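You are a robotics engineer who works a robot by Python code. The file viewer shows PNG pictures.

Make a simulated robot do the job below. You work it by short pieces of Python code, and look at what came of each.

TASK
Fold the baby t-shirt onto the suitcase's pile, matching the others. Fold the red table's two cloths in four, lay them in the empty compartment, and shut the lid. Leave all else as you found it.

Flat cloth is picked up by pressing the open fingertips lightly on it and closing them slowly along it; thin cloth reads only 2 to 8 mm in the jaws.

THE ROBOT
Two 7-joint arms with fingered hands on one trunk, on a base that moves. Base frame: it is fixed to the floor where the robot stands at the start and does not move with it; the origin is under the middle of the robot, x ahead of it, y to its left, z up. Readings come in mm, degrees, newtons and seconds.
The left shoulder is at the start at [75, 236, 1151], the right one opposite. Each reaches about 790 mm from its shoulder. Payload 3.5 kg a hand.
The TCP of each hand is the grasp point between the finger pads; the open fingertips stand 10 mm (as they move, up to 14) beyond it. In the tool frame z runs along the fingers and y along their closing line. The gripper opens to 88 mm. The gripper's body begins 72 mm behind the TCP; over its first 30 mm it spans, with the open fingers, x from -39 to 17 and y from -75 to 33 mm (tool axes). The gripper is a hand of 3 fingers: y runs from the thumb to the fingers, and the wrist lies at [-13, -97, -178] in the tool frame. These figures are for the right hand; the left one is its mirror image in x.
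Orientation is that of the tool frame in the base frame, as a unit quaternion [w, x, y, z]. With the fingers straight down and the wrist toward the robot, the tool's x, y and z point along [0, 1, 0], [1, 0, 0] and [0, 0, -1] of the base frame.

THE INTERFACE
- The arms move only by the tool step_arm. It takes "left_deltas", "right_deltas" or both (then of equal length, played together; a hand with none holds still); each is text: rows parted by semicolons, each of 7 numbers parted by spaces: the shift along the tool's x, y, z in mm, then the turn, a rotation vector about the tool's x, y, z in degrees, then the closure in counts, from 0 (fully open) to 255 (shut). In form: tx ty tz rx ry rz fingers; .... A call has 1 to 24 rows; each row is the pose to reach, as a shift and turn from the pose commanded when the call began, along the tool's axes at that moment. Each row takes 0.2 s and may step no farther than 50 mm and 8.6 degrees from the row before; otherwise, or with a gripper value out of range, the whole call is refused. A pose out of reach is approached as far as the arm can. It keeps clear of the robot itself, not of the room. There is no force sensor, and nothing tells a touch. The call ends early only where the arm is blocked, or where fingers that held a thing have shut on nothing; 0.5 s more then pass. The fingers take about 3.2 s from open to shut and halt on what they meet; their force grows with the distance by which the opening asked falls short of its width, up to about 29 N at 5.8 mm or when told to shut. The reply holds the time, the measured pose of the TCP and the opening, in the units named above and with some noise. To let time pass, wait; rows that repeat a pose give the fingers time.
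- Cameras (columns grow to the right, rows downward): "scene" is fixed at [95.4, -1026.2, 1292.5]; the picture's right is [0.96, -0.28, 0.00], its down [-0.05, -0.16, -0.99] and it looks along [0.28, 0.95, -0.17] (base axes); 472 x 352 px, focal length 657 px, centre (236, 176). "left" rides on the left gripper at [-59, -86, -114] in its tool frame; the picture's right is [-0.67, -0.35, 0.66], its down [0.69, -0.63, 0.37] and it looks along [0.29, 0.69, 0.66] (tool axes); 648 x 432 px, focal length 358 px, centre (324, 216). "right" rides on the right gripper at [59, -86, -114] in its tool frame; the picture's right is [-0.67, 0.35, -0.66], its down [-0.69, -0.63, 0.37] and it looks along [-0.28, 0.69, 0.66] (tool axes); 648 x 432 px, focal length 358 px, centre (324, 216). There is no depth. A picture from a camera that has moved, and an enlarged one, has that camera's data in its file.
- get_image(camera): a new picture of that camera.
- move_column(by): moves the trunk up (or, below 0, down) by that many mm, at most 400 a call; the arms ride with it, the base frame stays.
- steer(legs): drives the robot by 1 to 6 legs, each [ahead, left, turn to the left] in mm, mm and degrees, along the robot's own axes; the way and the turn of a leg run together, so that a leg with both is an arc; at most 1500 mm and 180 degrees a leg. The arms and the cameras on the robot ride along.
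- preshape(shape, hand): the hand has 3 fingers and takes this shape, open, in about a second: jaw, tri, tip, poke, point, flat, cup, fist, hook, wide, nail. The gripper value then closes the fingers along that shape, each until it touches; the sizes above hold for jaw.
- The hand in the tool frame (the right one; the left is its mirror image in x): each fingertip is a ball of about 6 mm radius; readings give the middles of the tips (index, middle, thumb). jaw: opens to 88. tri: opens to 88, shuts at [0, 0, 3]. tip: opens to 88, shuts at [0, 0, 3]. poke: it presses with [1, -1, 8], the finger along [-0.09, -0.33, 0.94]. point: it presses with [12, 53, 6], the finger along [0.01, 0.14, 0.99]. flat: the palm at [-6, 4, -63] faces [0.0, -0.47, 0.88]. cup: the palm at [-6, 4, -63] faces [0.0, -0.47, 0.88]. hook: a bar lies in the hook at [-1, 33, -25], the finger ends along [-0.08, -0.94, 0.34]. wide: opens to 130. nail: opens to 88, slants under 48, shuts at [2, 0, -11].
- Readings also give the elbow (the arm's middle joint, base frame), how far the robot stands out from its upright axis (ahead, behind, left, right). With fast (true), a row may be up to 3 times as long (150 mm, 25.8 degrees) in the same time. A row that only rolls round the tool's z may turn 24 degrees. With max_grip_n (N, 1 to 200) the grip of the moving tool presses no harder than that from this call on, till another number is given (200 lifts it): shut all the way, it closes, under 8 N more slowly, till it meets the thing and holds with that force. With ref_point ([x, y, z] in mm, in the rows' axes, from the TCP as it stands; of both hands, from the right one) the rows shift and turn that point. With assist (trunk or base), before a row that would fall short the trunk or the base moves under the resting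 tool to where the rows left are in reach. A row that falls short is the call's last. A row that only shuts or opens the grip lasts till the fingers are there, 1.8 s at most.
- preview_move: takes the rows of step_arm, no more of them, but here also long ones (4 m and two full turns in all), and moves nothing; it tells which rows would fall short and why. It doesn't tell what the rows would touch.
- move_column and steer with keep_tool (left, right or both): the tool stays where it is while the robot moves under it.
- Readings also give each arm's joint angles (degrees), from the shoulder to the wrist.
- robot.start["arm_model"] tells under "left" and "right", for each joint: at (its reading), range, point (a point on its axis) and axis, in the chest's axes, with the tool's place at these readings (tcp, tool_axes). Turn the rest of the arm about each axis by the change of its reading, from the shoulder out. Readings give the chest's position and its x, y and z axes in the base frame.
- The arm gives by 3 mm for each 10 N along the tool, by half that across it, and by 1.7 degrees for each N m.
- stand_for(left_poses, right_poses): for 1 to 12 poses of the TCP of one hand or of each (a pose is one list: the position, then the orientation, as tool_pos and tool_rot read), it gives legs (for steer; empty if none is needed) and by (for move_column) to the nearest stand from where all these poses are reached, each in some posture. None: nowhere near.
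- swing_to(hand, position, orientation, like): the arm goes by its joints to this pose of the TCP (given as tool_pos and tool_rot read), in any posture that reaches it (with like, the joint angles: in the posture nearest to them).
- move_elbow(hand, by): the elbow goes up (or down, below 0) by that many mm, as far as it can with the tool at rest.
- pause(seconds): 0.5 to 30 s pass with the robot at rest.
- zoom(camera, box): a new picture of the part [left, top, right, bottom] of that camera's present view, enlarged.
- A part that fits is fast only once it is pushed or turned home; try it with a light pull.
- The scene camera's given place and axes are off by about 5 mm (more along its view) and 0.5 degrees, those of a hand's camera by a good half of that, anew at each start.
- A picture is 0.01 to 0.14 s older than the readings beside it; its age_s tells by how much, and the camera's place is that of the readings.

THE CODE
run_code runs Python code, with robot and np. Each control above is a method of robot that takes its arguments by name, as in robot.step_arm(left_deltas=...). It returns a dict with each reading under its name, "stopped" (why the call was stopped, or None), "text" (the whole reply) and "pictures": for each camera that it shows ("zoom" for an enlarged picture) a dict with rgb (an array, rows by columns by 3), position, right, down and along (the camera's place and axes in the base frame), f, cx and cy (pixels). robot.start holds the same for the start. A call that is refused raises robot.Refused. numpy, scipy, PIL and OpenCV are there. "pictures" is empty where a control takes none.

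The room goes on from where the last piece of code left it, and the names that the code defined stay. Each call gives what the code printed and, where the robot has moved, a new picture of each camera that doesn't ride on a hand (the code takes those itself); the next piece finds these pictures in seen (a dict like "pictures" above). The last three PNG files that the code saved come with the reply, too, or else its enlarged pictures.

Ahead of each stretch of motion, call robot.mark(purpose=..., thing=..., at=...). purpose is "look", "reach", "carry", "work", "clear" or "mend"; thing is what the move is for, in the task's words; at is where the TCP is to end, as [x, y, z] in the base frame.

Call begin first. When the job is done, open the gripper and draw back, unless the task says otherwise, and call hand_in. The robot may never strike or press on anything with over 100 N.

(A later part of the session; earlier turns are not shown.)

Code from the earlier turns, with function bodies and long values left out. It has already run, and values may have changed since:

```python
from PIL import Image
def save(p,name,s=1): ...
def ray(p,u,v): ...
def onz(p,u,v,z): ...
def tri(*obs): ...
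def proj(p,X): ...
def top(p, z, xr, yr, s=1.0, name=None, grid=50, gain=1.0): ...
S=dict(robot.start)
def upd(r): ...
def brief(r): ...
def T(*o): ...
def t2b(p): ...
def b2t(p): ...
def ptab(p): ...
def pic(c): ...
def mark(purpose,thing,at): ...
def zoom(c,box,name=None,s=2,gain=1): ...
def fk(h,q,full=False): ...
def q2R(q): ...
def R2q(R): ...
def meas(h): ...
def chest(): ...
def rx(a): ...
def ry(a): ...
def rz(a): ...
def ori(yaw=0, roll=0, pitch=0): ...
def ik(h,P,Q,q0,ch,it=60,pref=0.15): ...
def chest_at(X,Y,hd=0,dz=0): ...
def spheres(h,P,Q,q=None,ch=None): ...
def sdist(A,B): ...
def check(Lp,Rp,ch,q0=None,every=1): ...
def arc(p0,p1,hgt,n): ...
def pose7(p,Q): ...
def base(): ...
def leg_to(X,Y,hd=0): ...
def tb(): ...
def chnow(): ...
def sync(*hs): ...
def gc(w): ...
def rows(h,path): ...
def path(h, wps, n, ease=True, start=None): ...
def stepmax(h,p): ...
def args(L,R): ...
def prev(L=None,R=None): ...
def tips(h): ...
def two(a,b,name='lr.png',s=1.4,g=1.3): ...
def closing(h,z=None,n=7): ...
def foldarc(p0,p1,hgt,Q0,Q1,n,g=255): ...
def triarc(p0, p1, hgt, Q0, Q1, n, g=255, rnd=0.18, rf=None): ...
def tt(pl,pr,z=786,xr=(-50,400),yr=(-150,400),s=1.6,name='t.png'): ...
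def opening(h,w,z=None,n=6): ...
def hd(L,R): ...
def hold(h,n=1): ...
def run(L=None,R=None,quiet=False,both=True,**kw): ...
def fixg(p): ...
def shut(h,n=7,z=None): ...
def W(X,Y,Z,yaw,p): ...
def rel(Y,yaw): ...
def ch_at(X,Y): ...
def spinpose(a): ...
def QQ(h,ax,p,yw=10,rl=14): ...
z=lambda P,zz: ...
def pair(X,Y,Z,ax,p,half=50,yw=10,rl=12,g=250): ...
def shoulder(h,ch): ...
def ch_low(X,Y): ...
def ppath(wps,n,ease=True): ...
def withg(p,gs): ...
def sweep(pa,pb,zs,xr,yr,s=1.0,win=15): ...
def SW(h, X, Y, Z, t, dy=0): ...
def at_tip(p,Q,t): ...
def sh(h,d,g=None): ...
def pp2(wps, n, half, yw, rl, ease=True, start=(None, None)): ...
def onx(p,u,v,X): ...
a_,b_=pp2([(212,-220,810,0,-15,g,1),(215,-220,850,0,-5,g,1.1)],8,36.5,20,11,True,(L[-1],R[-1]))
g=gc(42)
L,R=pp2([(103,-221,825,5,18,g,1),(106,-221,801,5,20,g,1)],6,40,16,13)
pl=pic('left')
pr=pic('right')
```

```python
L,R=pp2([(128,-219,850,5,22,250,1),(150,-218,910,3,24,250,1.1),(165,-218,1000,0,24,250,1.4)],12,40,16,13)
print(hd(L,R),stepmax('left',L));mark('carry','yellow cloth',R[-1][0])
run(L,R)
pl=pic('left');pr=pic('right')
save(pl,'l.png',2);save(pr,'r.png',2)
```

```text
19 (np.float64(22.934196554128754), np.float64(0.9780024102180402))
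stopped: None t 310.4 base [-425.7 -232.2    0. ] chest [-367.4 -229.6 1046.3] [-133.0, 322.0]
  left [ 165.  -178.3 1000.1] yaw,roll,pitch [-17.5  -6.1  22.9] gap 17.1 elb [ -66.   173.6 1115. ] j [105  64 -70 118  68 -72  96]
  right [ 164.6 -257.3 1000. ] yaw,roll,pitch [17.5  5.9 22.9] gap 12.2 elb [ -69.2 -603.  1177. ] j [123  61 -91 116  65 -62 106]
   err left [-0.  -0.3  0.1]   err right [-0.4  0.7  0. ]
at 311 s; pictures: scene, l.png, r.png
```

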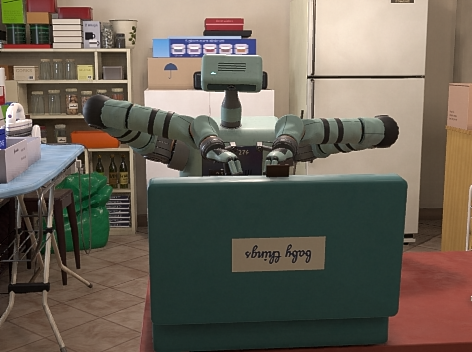

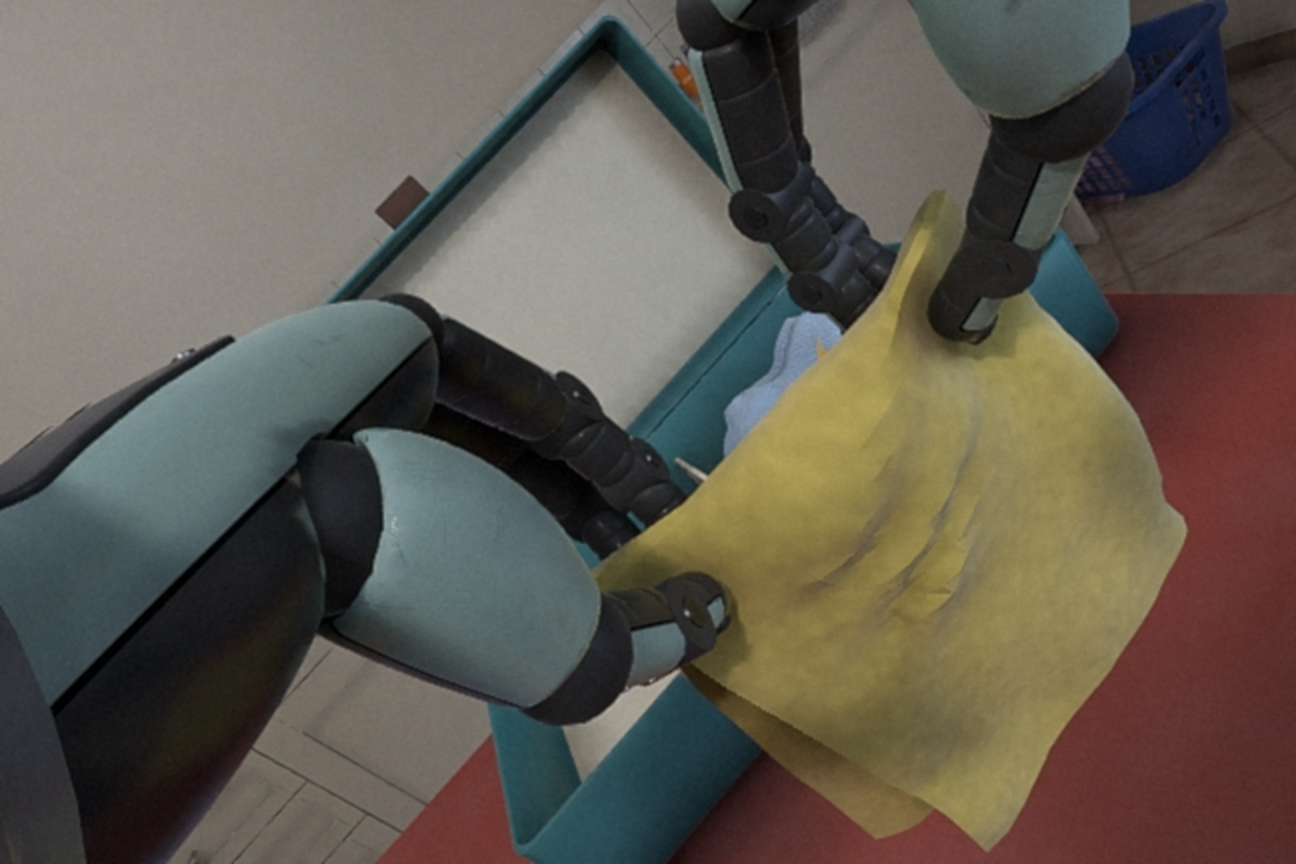

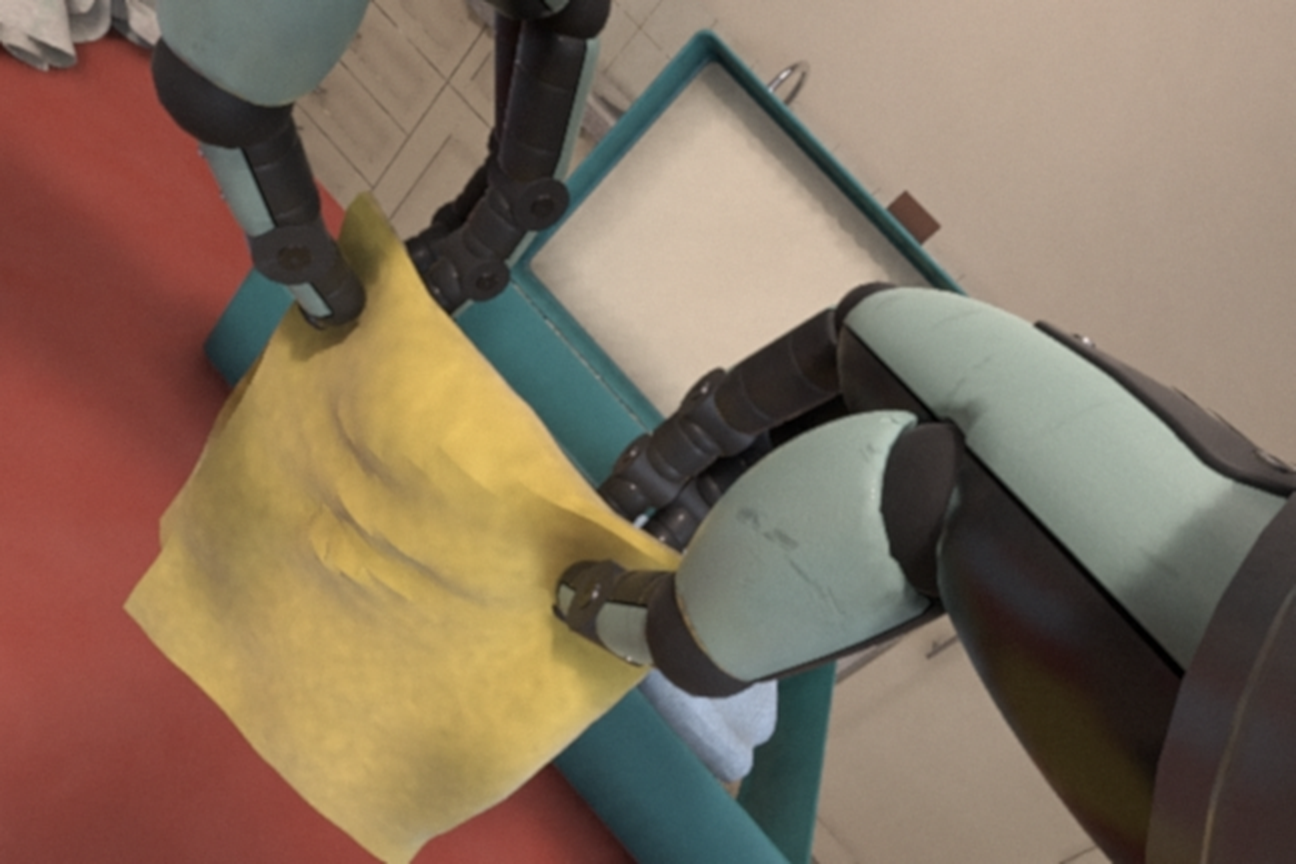

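```python
T((pl,989,850),(pr,125,607));T((pl,1187,530),(pr,400,866));T((pl,877,838),(pr,162,525))
mark('carry','yellow cloth',[320,-160,1000])
r=upd(robot.steer(legs=[leg_to(-272,-130)]));sync();print(r['stopped'],base(),meas('left')[0],meas('right')[0],S['left_opening'] if 'left_opening' in S else '')
pl=pic('left');pr=pic('right')
save(pl,'l.png',2);save(pr,'r.png',2)
tt(pl,pr,z=856,xr=(280,660),yr=(-330,60),s=1.6)
```

```text
[ 155.7 -178.4  881. ] [1.0, 1.0]
[ 162.8 -279.   889.7] [0.5, 0.5]
[ 181.6 -158.   879.5] [0.1, 0.1]
None (np.float64(-266.5568583813221), np.float64(-124.55176132789028), np.float64(0.10000000000000853)) [323.6 -70.7 997.5] [ 323.6 -150.3  998.2]
at 314 s; pictures: scene, l.png, r.png, t.png
```

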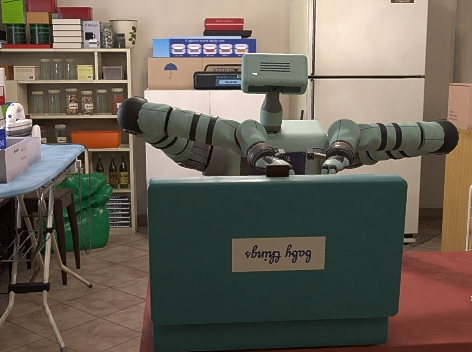

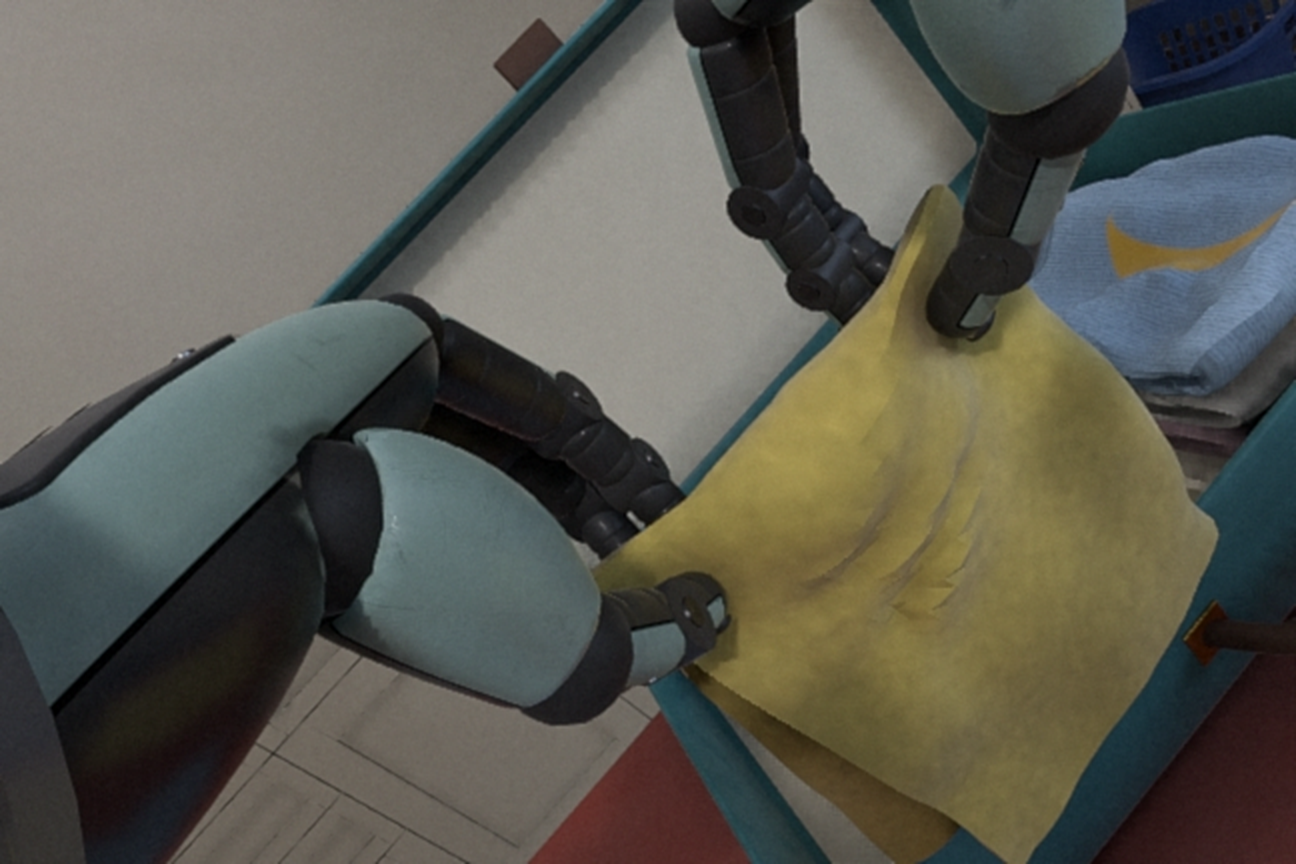

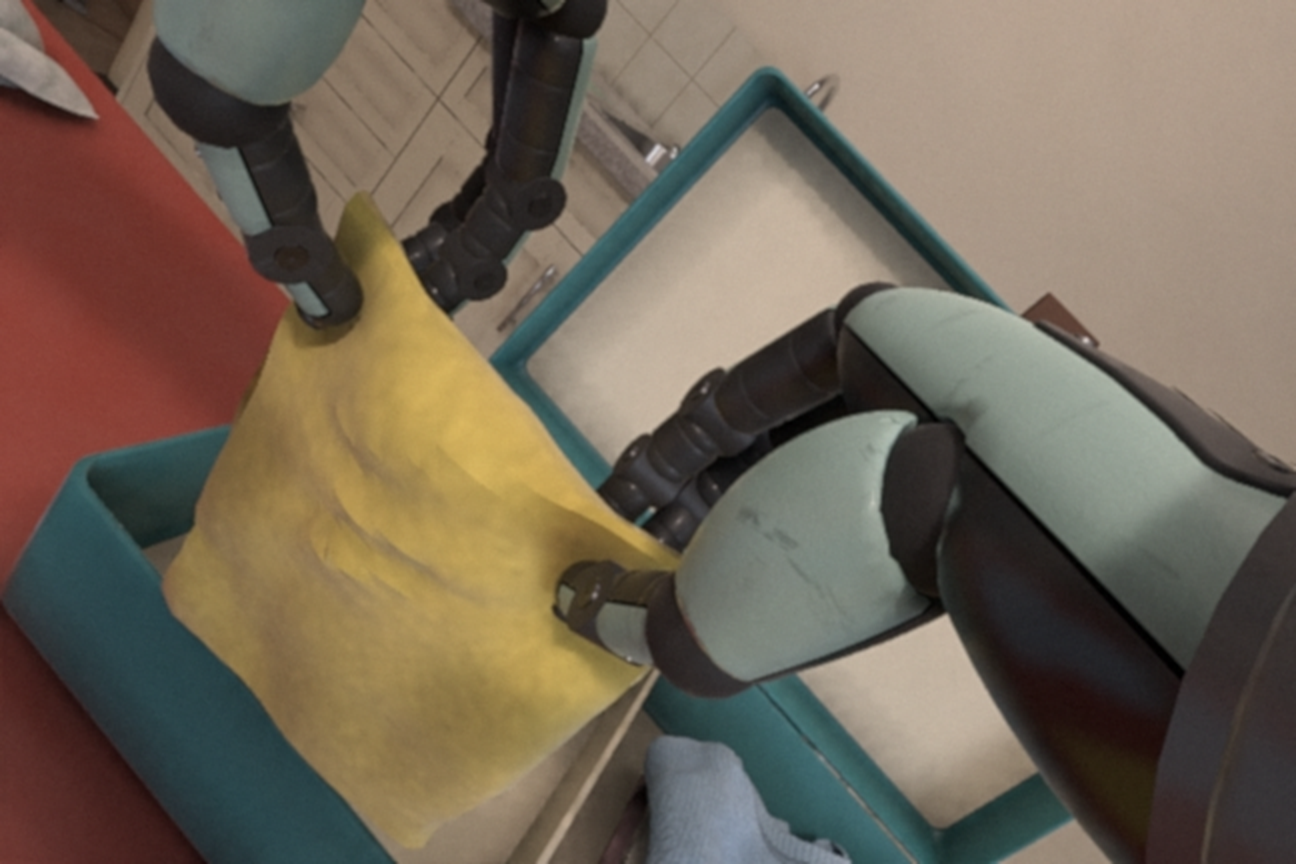

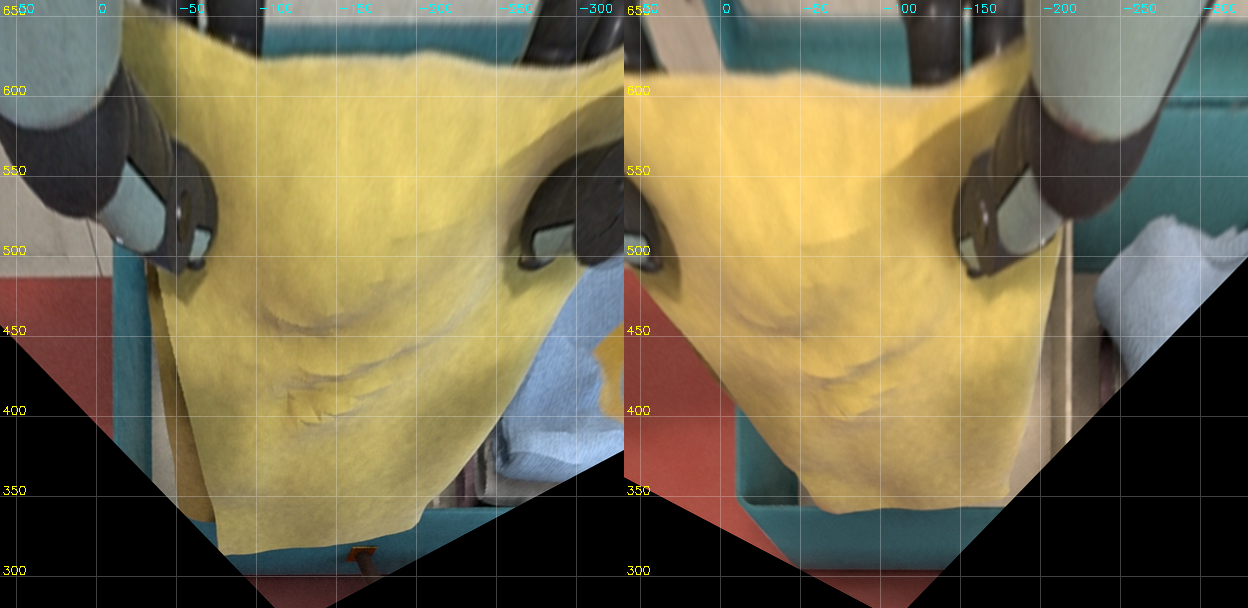

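```python
L,R=pp2([(420,-118,995,0,30,250,1.2),(510,-120,960,0,38,250,1.3),(543,-120,915,0,40,250,0.9),(530,-120,897,0,39,250,0.5),(490,-120,875,0,33,250,0.9)],22,40,16,13)
print(hd(L,R),stepmax('left',L));prev(L,R);mark('carry','yellow cloth',[422,-160,807])
run(L,R)
pl=pic('left');pr=pic('right')
save(pl,'l.png',2);save(pr,'r.png',2)
```

```text
19 (np.float64(22.016149125152726), np.float64(1.7602301827849576))
every row is in reach
left fingertips at the last pose, as now bent (base frame): [[626.0, 121.0, 883.0], [637.0, 112.0, 882.0], [638.0, 135.0, 872.0]]
right fingertips at the last pose, as now bent (base frame): [[564.0, 133.0, 881.0], [550.0, 129.0, 882.0], [557.0, 149.0, 873.0]]
stopped: None t 321.2 base [-266.6 -124.6    0.1] chest [-210.9 -126.  1045.8] [-132.0, 323.0]
  left [487.9 -82.8 877.6] yaw,roll,pitch [-18.9  -2.3  31.7] gap 17.1 elb [ 129.7  204.2 1005. ] j [ 89  42 -70  77  34 -42  79]
  right [ 488.1 -162.5  877.1] yaw,roll,pitch [18.8  3.  32. ] gap 11.8 elb [ 136.2 -448.3 1046. ] j [ 98  43 -86  77  30 -37  95]
   err left [-2.1 -2.8  2.6]   err right [-1.9 -2.5  2.1]
at 322 s; pictures: scene, l.png, r.png
```

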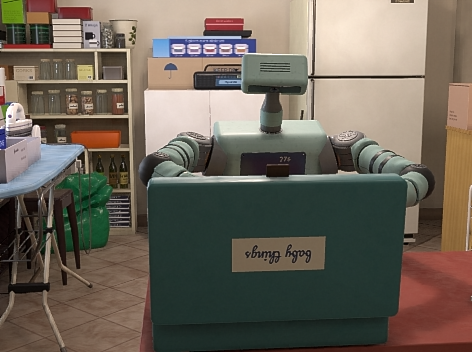

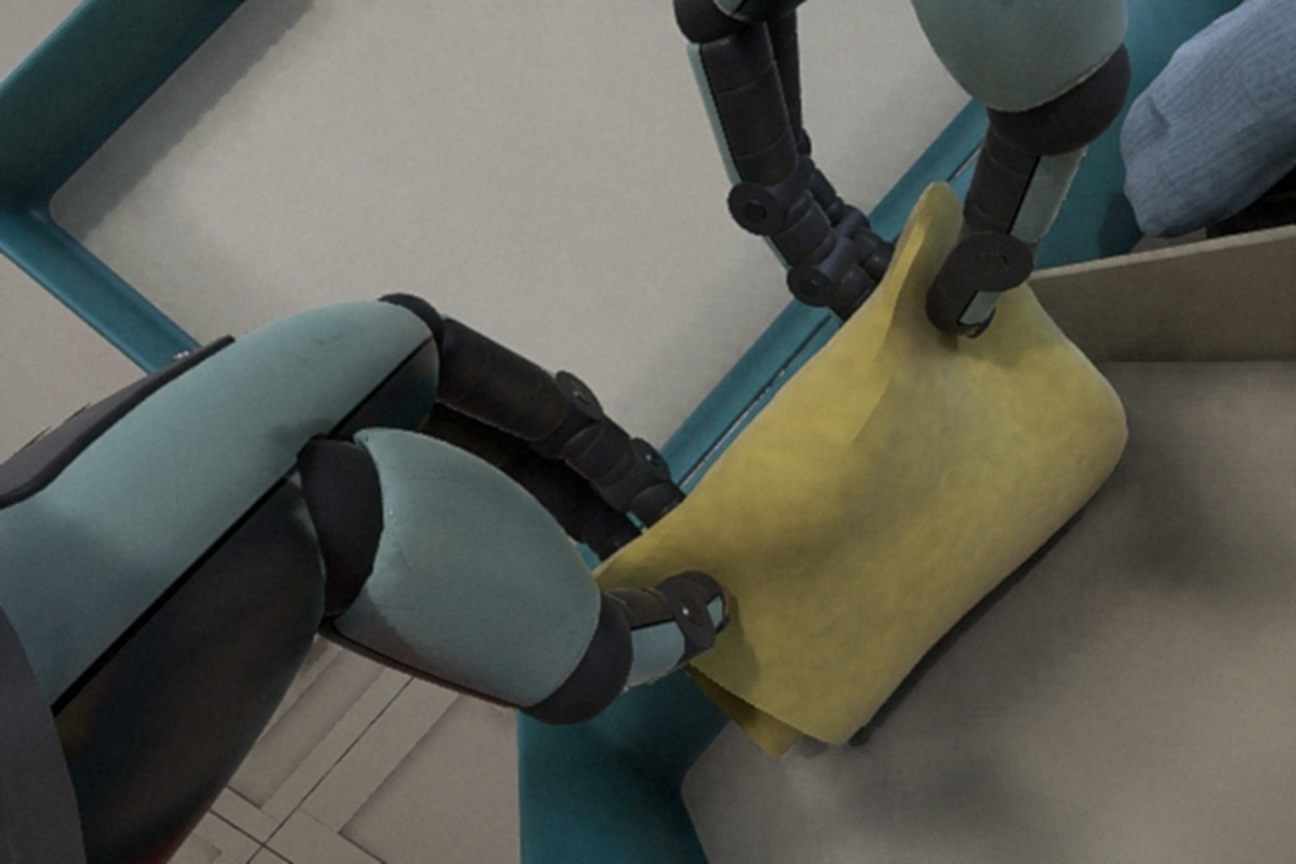

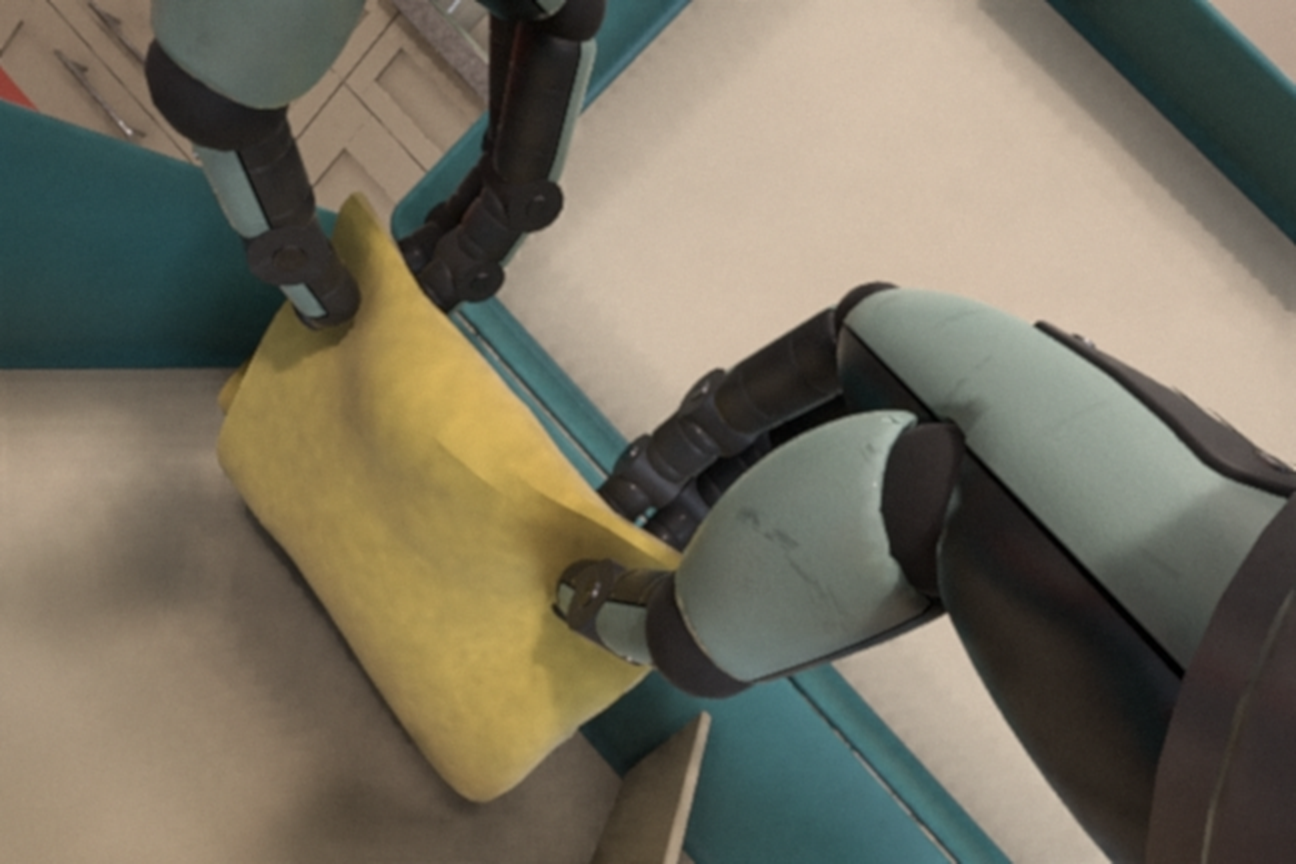

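```python
sync()
g=gc(40)
L,R=pp2([(452,-121,842,0,22,250,1),(422,-121,808,0,9,250,1)],9,40,16,13)
a_,b_=pp2([(420,-121,810,0,9,g,1)],6,40,16,13,False,(L[-1],R[-1]));L+=a_;R+=b_
a_,b_=pp2([(413,-121,850,0,7,g,1),(420,-121,925,0,3,g,1.2)],8,42,16,13,True,(L[-1],R[-1]));L+=a_;R+=b_
print(hd(L,R),stepmax('left',L))
run(L[:9],R[:9],quiet=True);mark('clear','yellow cloth',R[-1][0]);run(L[9:],R[9:])
pl=pic('left');pr=pic('right')
save(pl,'l.png',2);save(pr,'r.png',2)
tt(pl,pr,z=803,xr=(320,640),yr=(-280,30),s=2)
```

```text
18 (np.float64(20.32290631927715), np.float64(3.633415529681444))
stopped: None t 328.2 base [-266.7 -124.6    0.1] chest [-211.3 -126.  1046.7] [-132.0, 323.0]
  left [419.6 -78.4 925.6] yaw,roll,pitch [-16.  -12.3   2.8] gap 40.3 elb [ 129.9  208.3 1086. ] j [104  48 -74  78  95 -62  63]
  right [ 420.2 -162.7  925.7] yaw,roll,pitch [16.2 12.3  3. ] gap 40.3 elb [ 125.9 -442.2 1138. ] j [116  47 -96  77 102 -48  61]
   err left [-0.4  0.6  0.6]   err right [0.2 0.3 0.7]
at 328 s; pictures: scene, l.png, r.png, t.png
```

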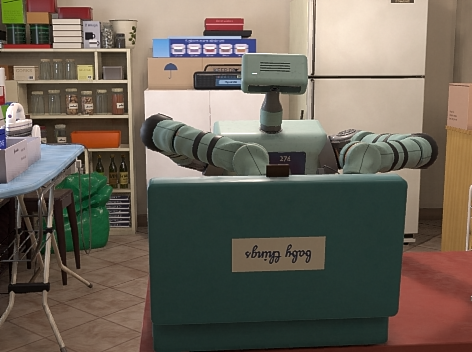

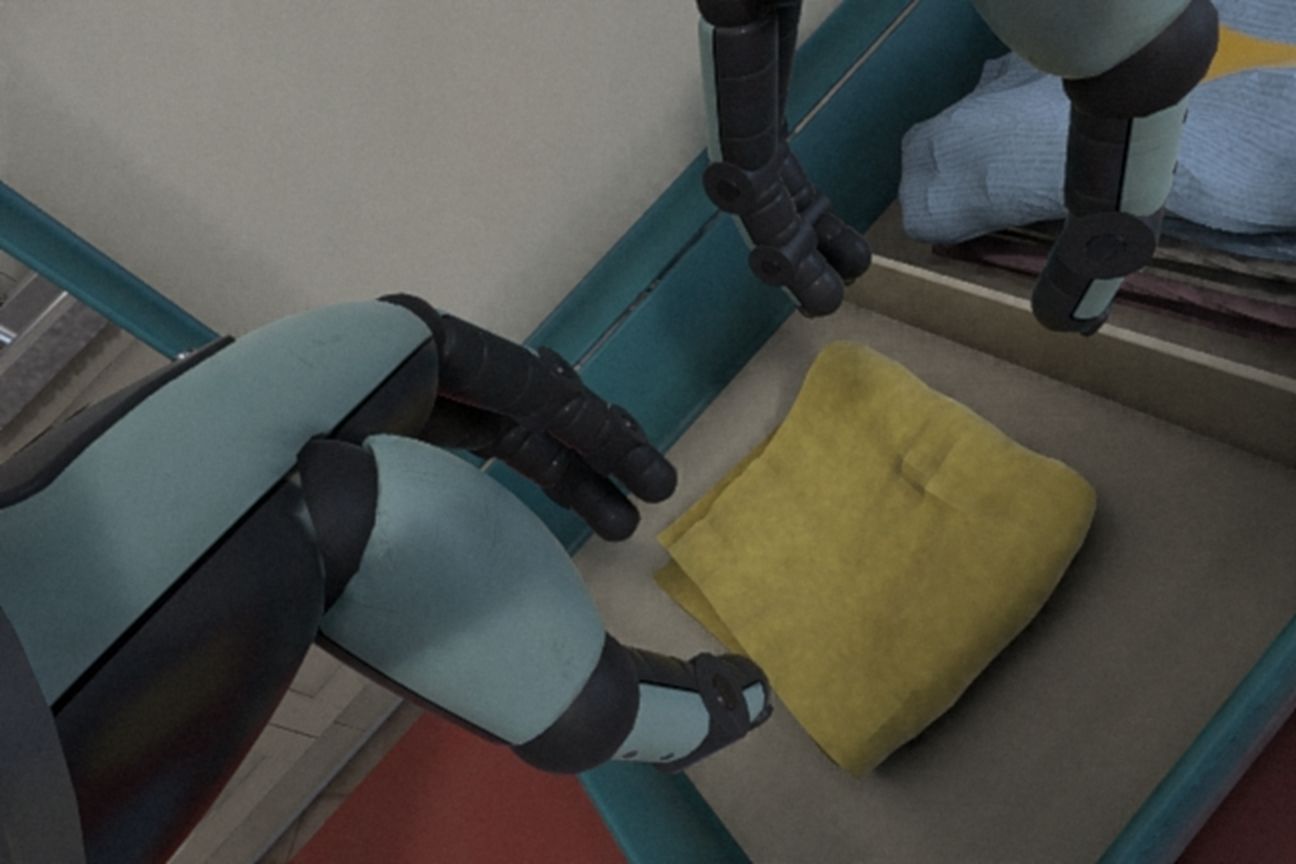

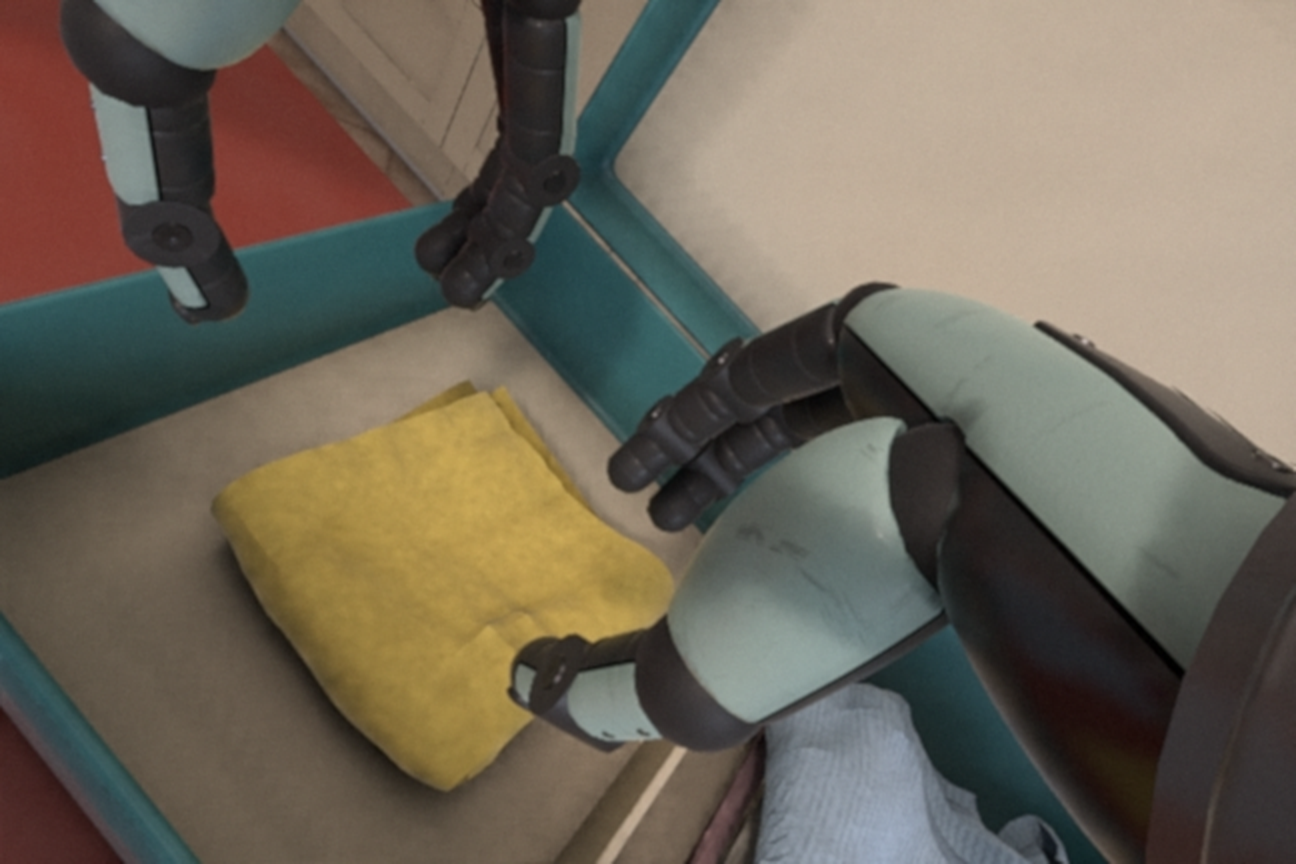

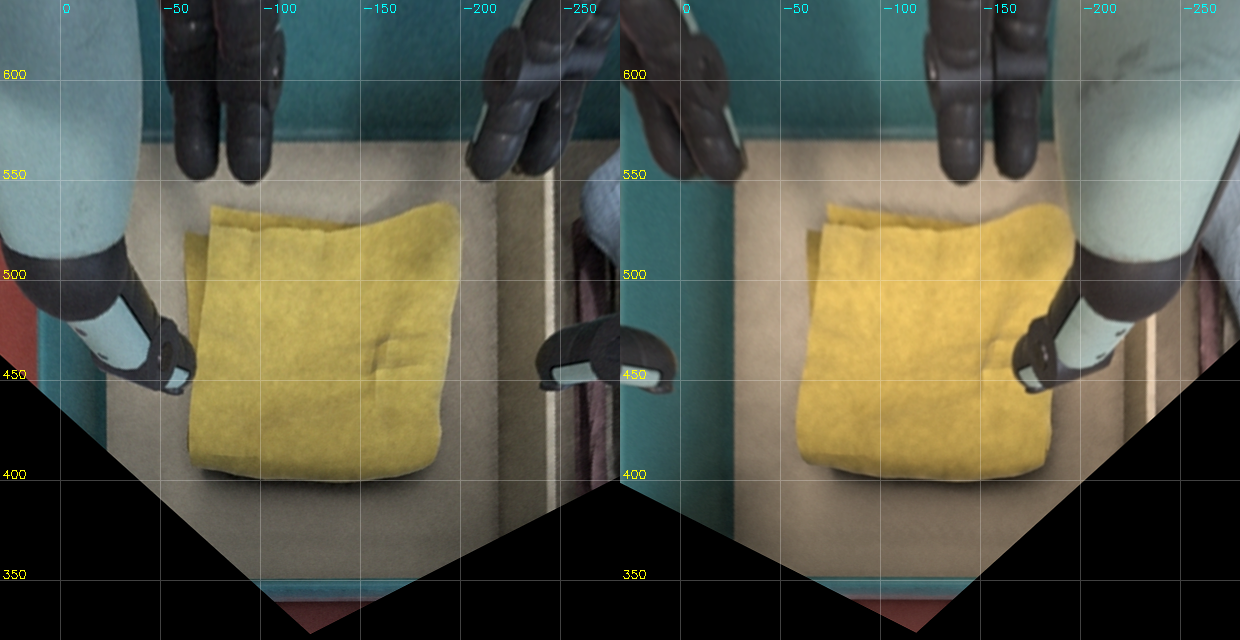

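```python
mark('reach','grey cloth',[390,280,925])
r=upd(robot.steer(legs=[leg_to(-285,300)]));sync();print(r['stopped'],base(),meas('left')[0],meas('right')[0])
pl=pic('left');pr=pic('right')
save(pl,'l.png',2);save(pr,'r.png',2)
tt(pl,pr,z=800,xr=(300,620),yr=(170,480),s=2)
```

```text
None (np.float64(-285.2388155093141), np.float64(298.75251986693513), np.float64(0.20000000000000284)) [401.3 344.  925.5] [401.5 259.1 925.6]
at 331 s; pictures: scene, l.png, r.png, t.png
```

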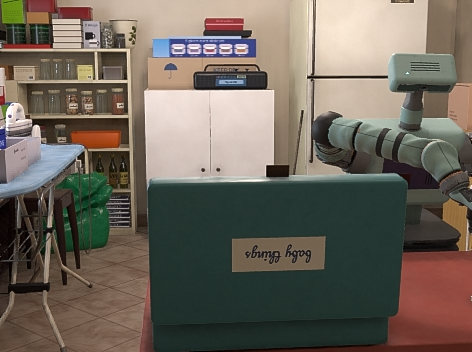

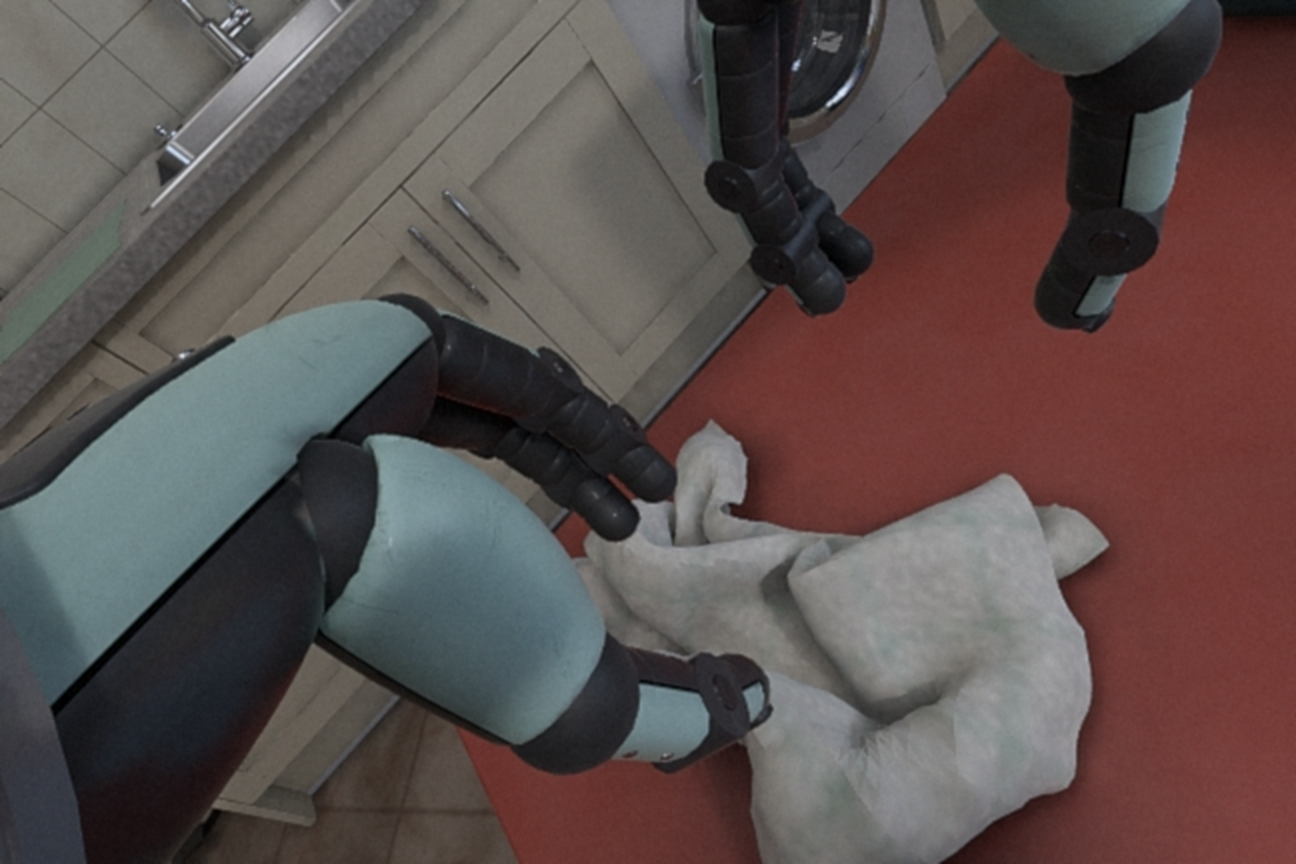

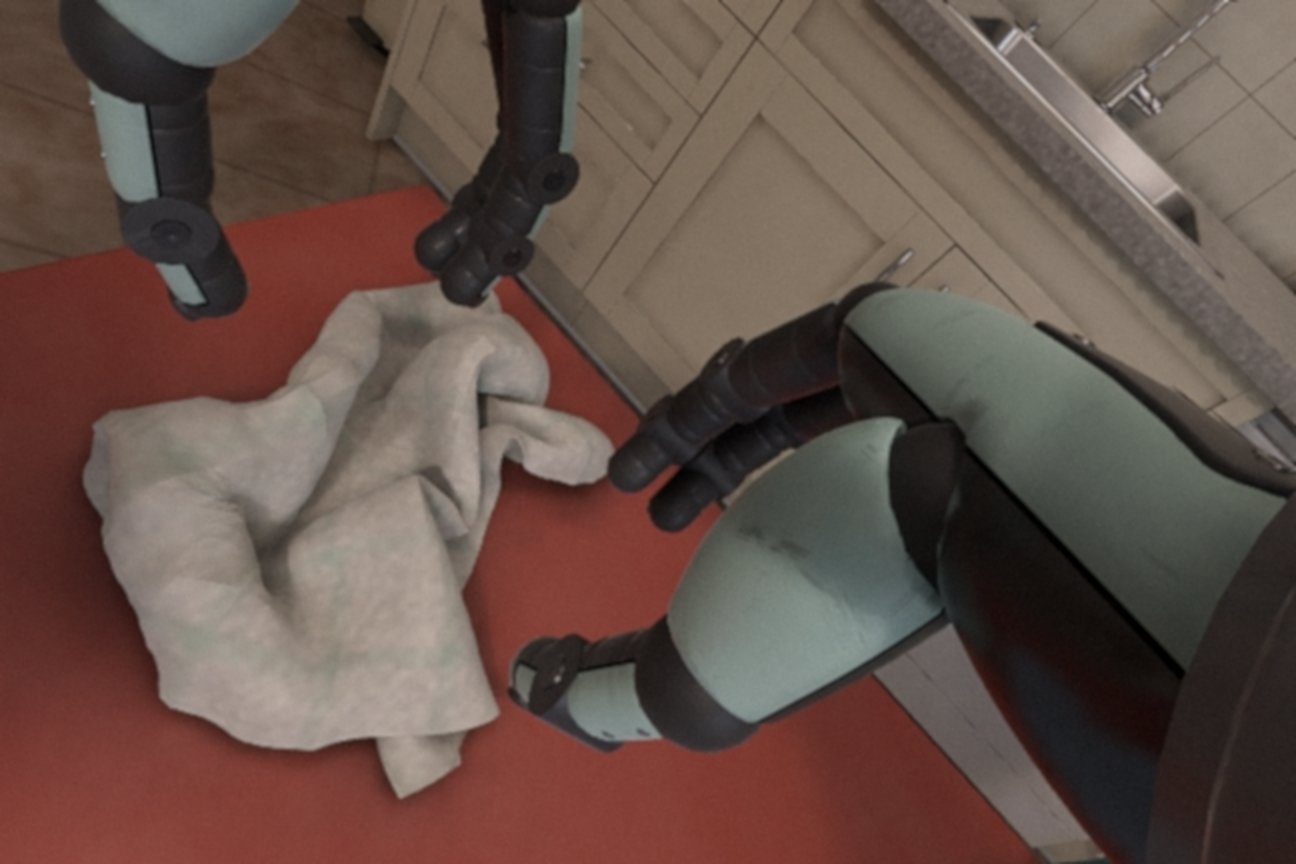

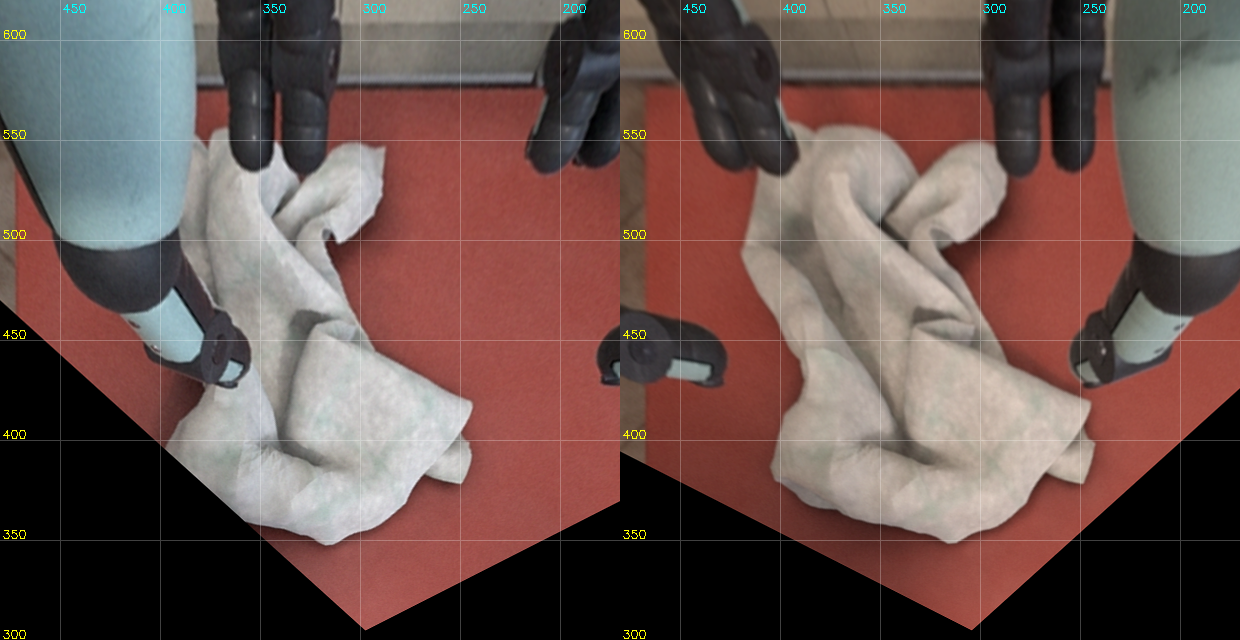

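```python
zl=zoom('left',[270,195,585,405],'zl.png',2,1.7)
zr=zoom('right',[10,130,340,410],'zr.png',2,1.5)
print(zr['rgb'].shape)
```

```text
(432, 648, 3)
at 331 s; pictures: zl.png, zr.png
```

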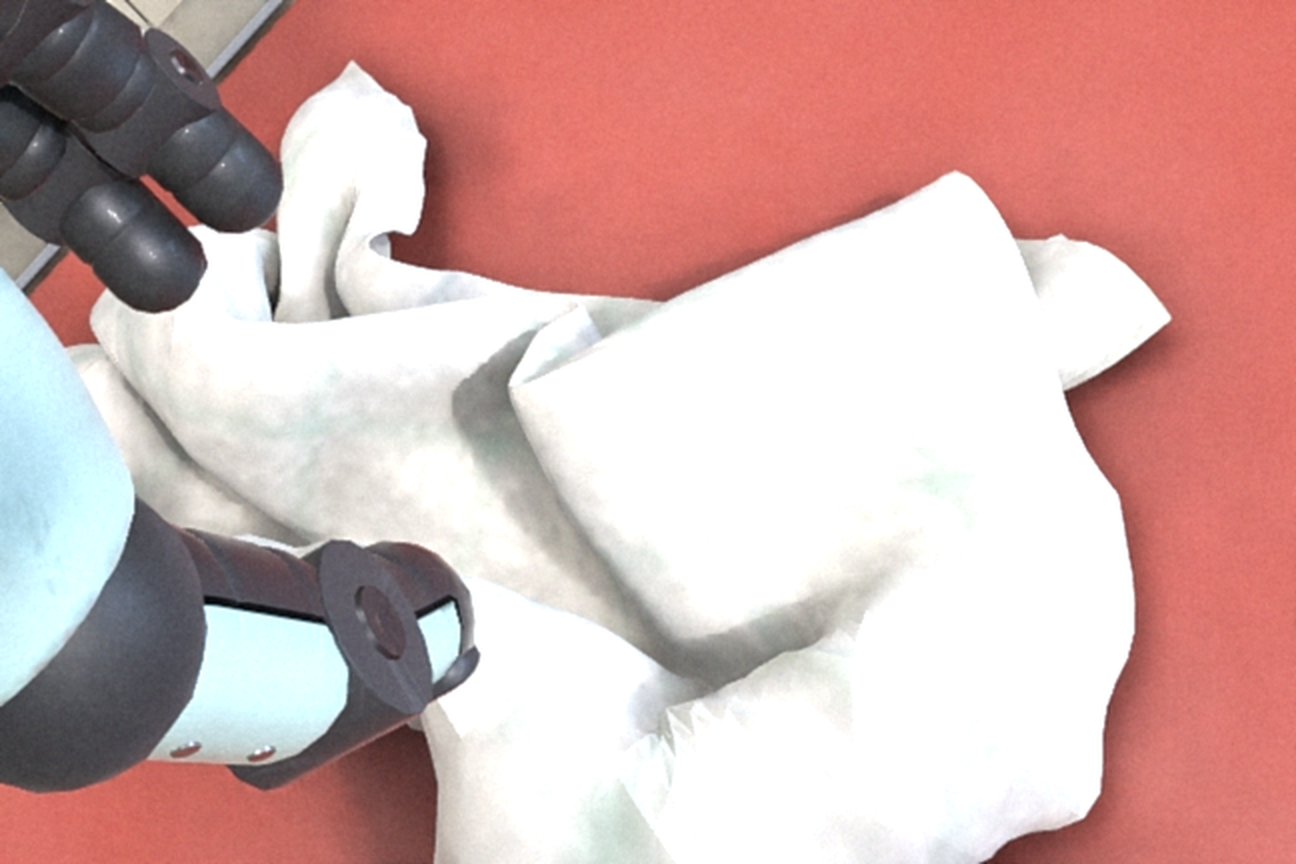

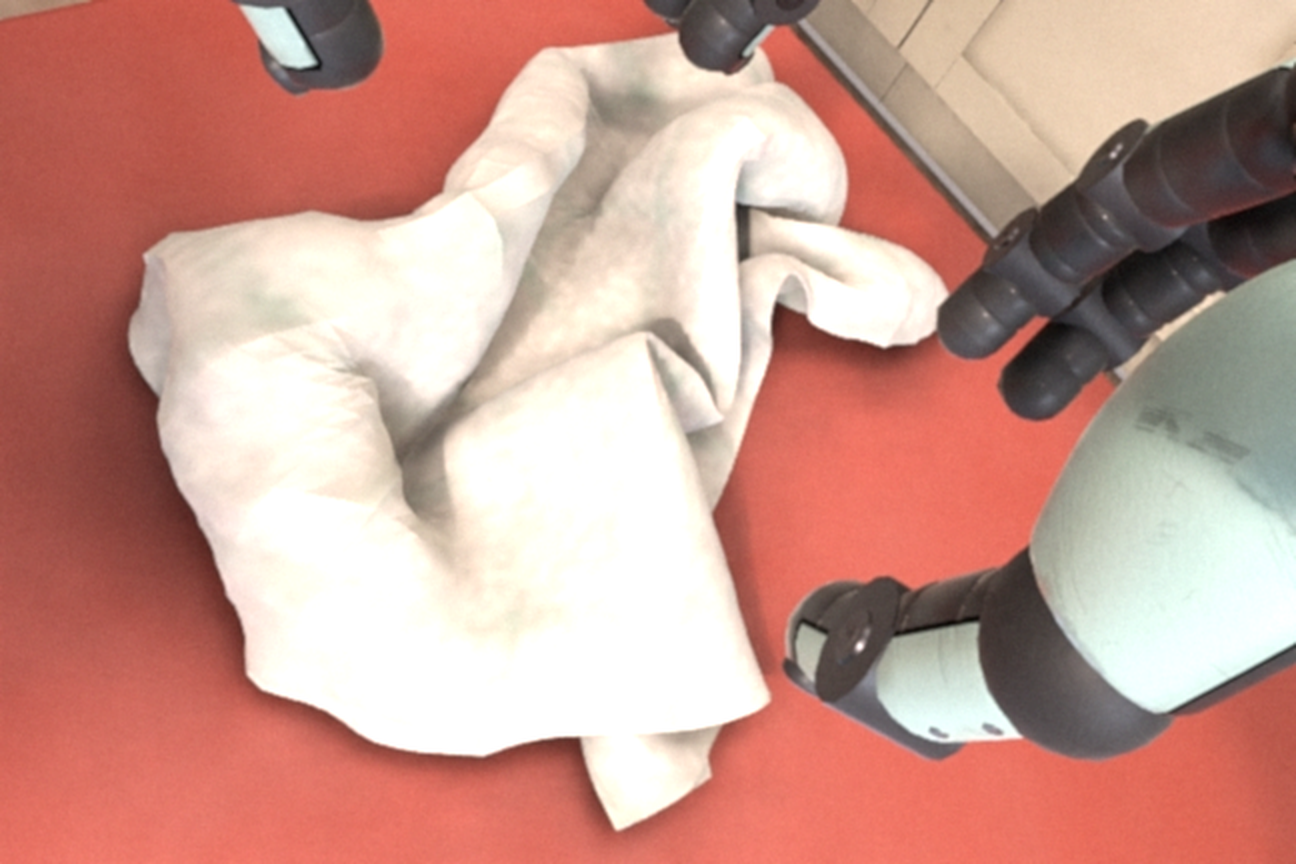

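```python
za=zoom('left',[300,200,400,280],'za.png',1.5,1.8)
zb=zoom('left',[470,225,570,305],'zb.png',1.5,1.8)
zc=zoom('right',[160,330,270,410],'zc.png',1.5,1.5)
```

```text
at 331 s; pictures: za.png, zb.png, zc.png
```

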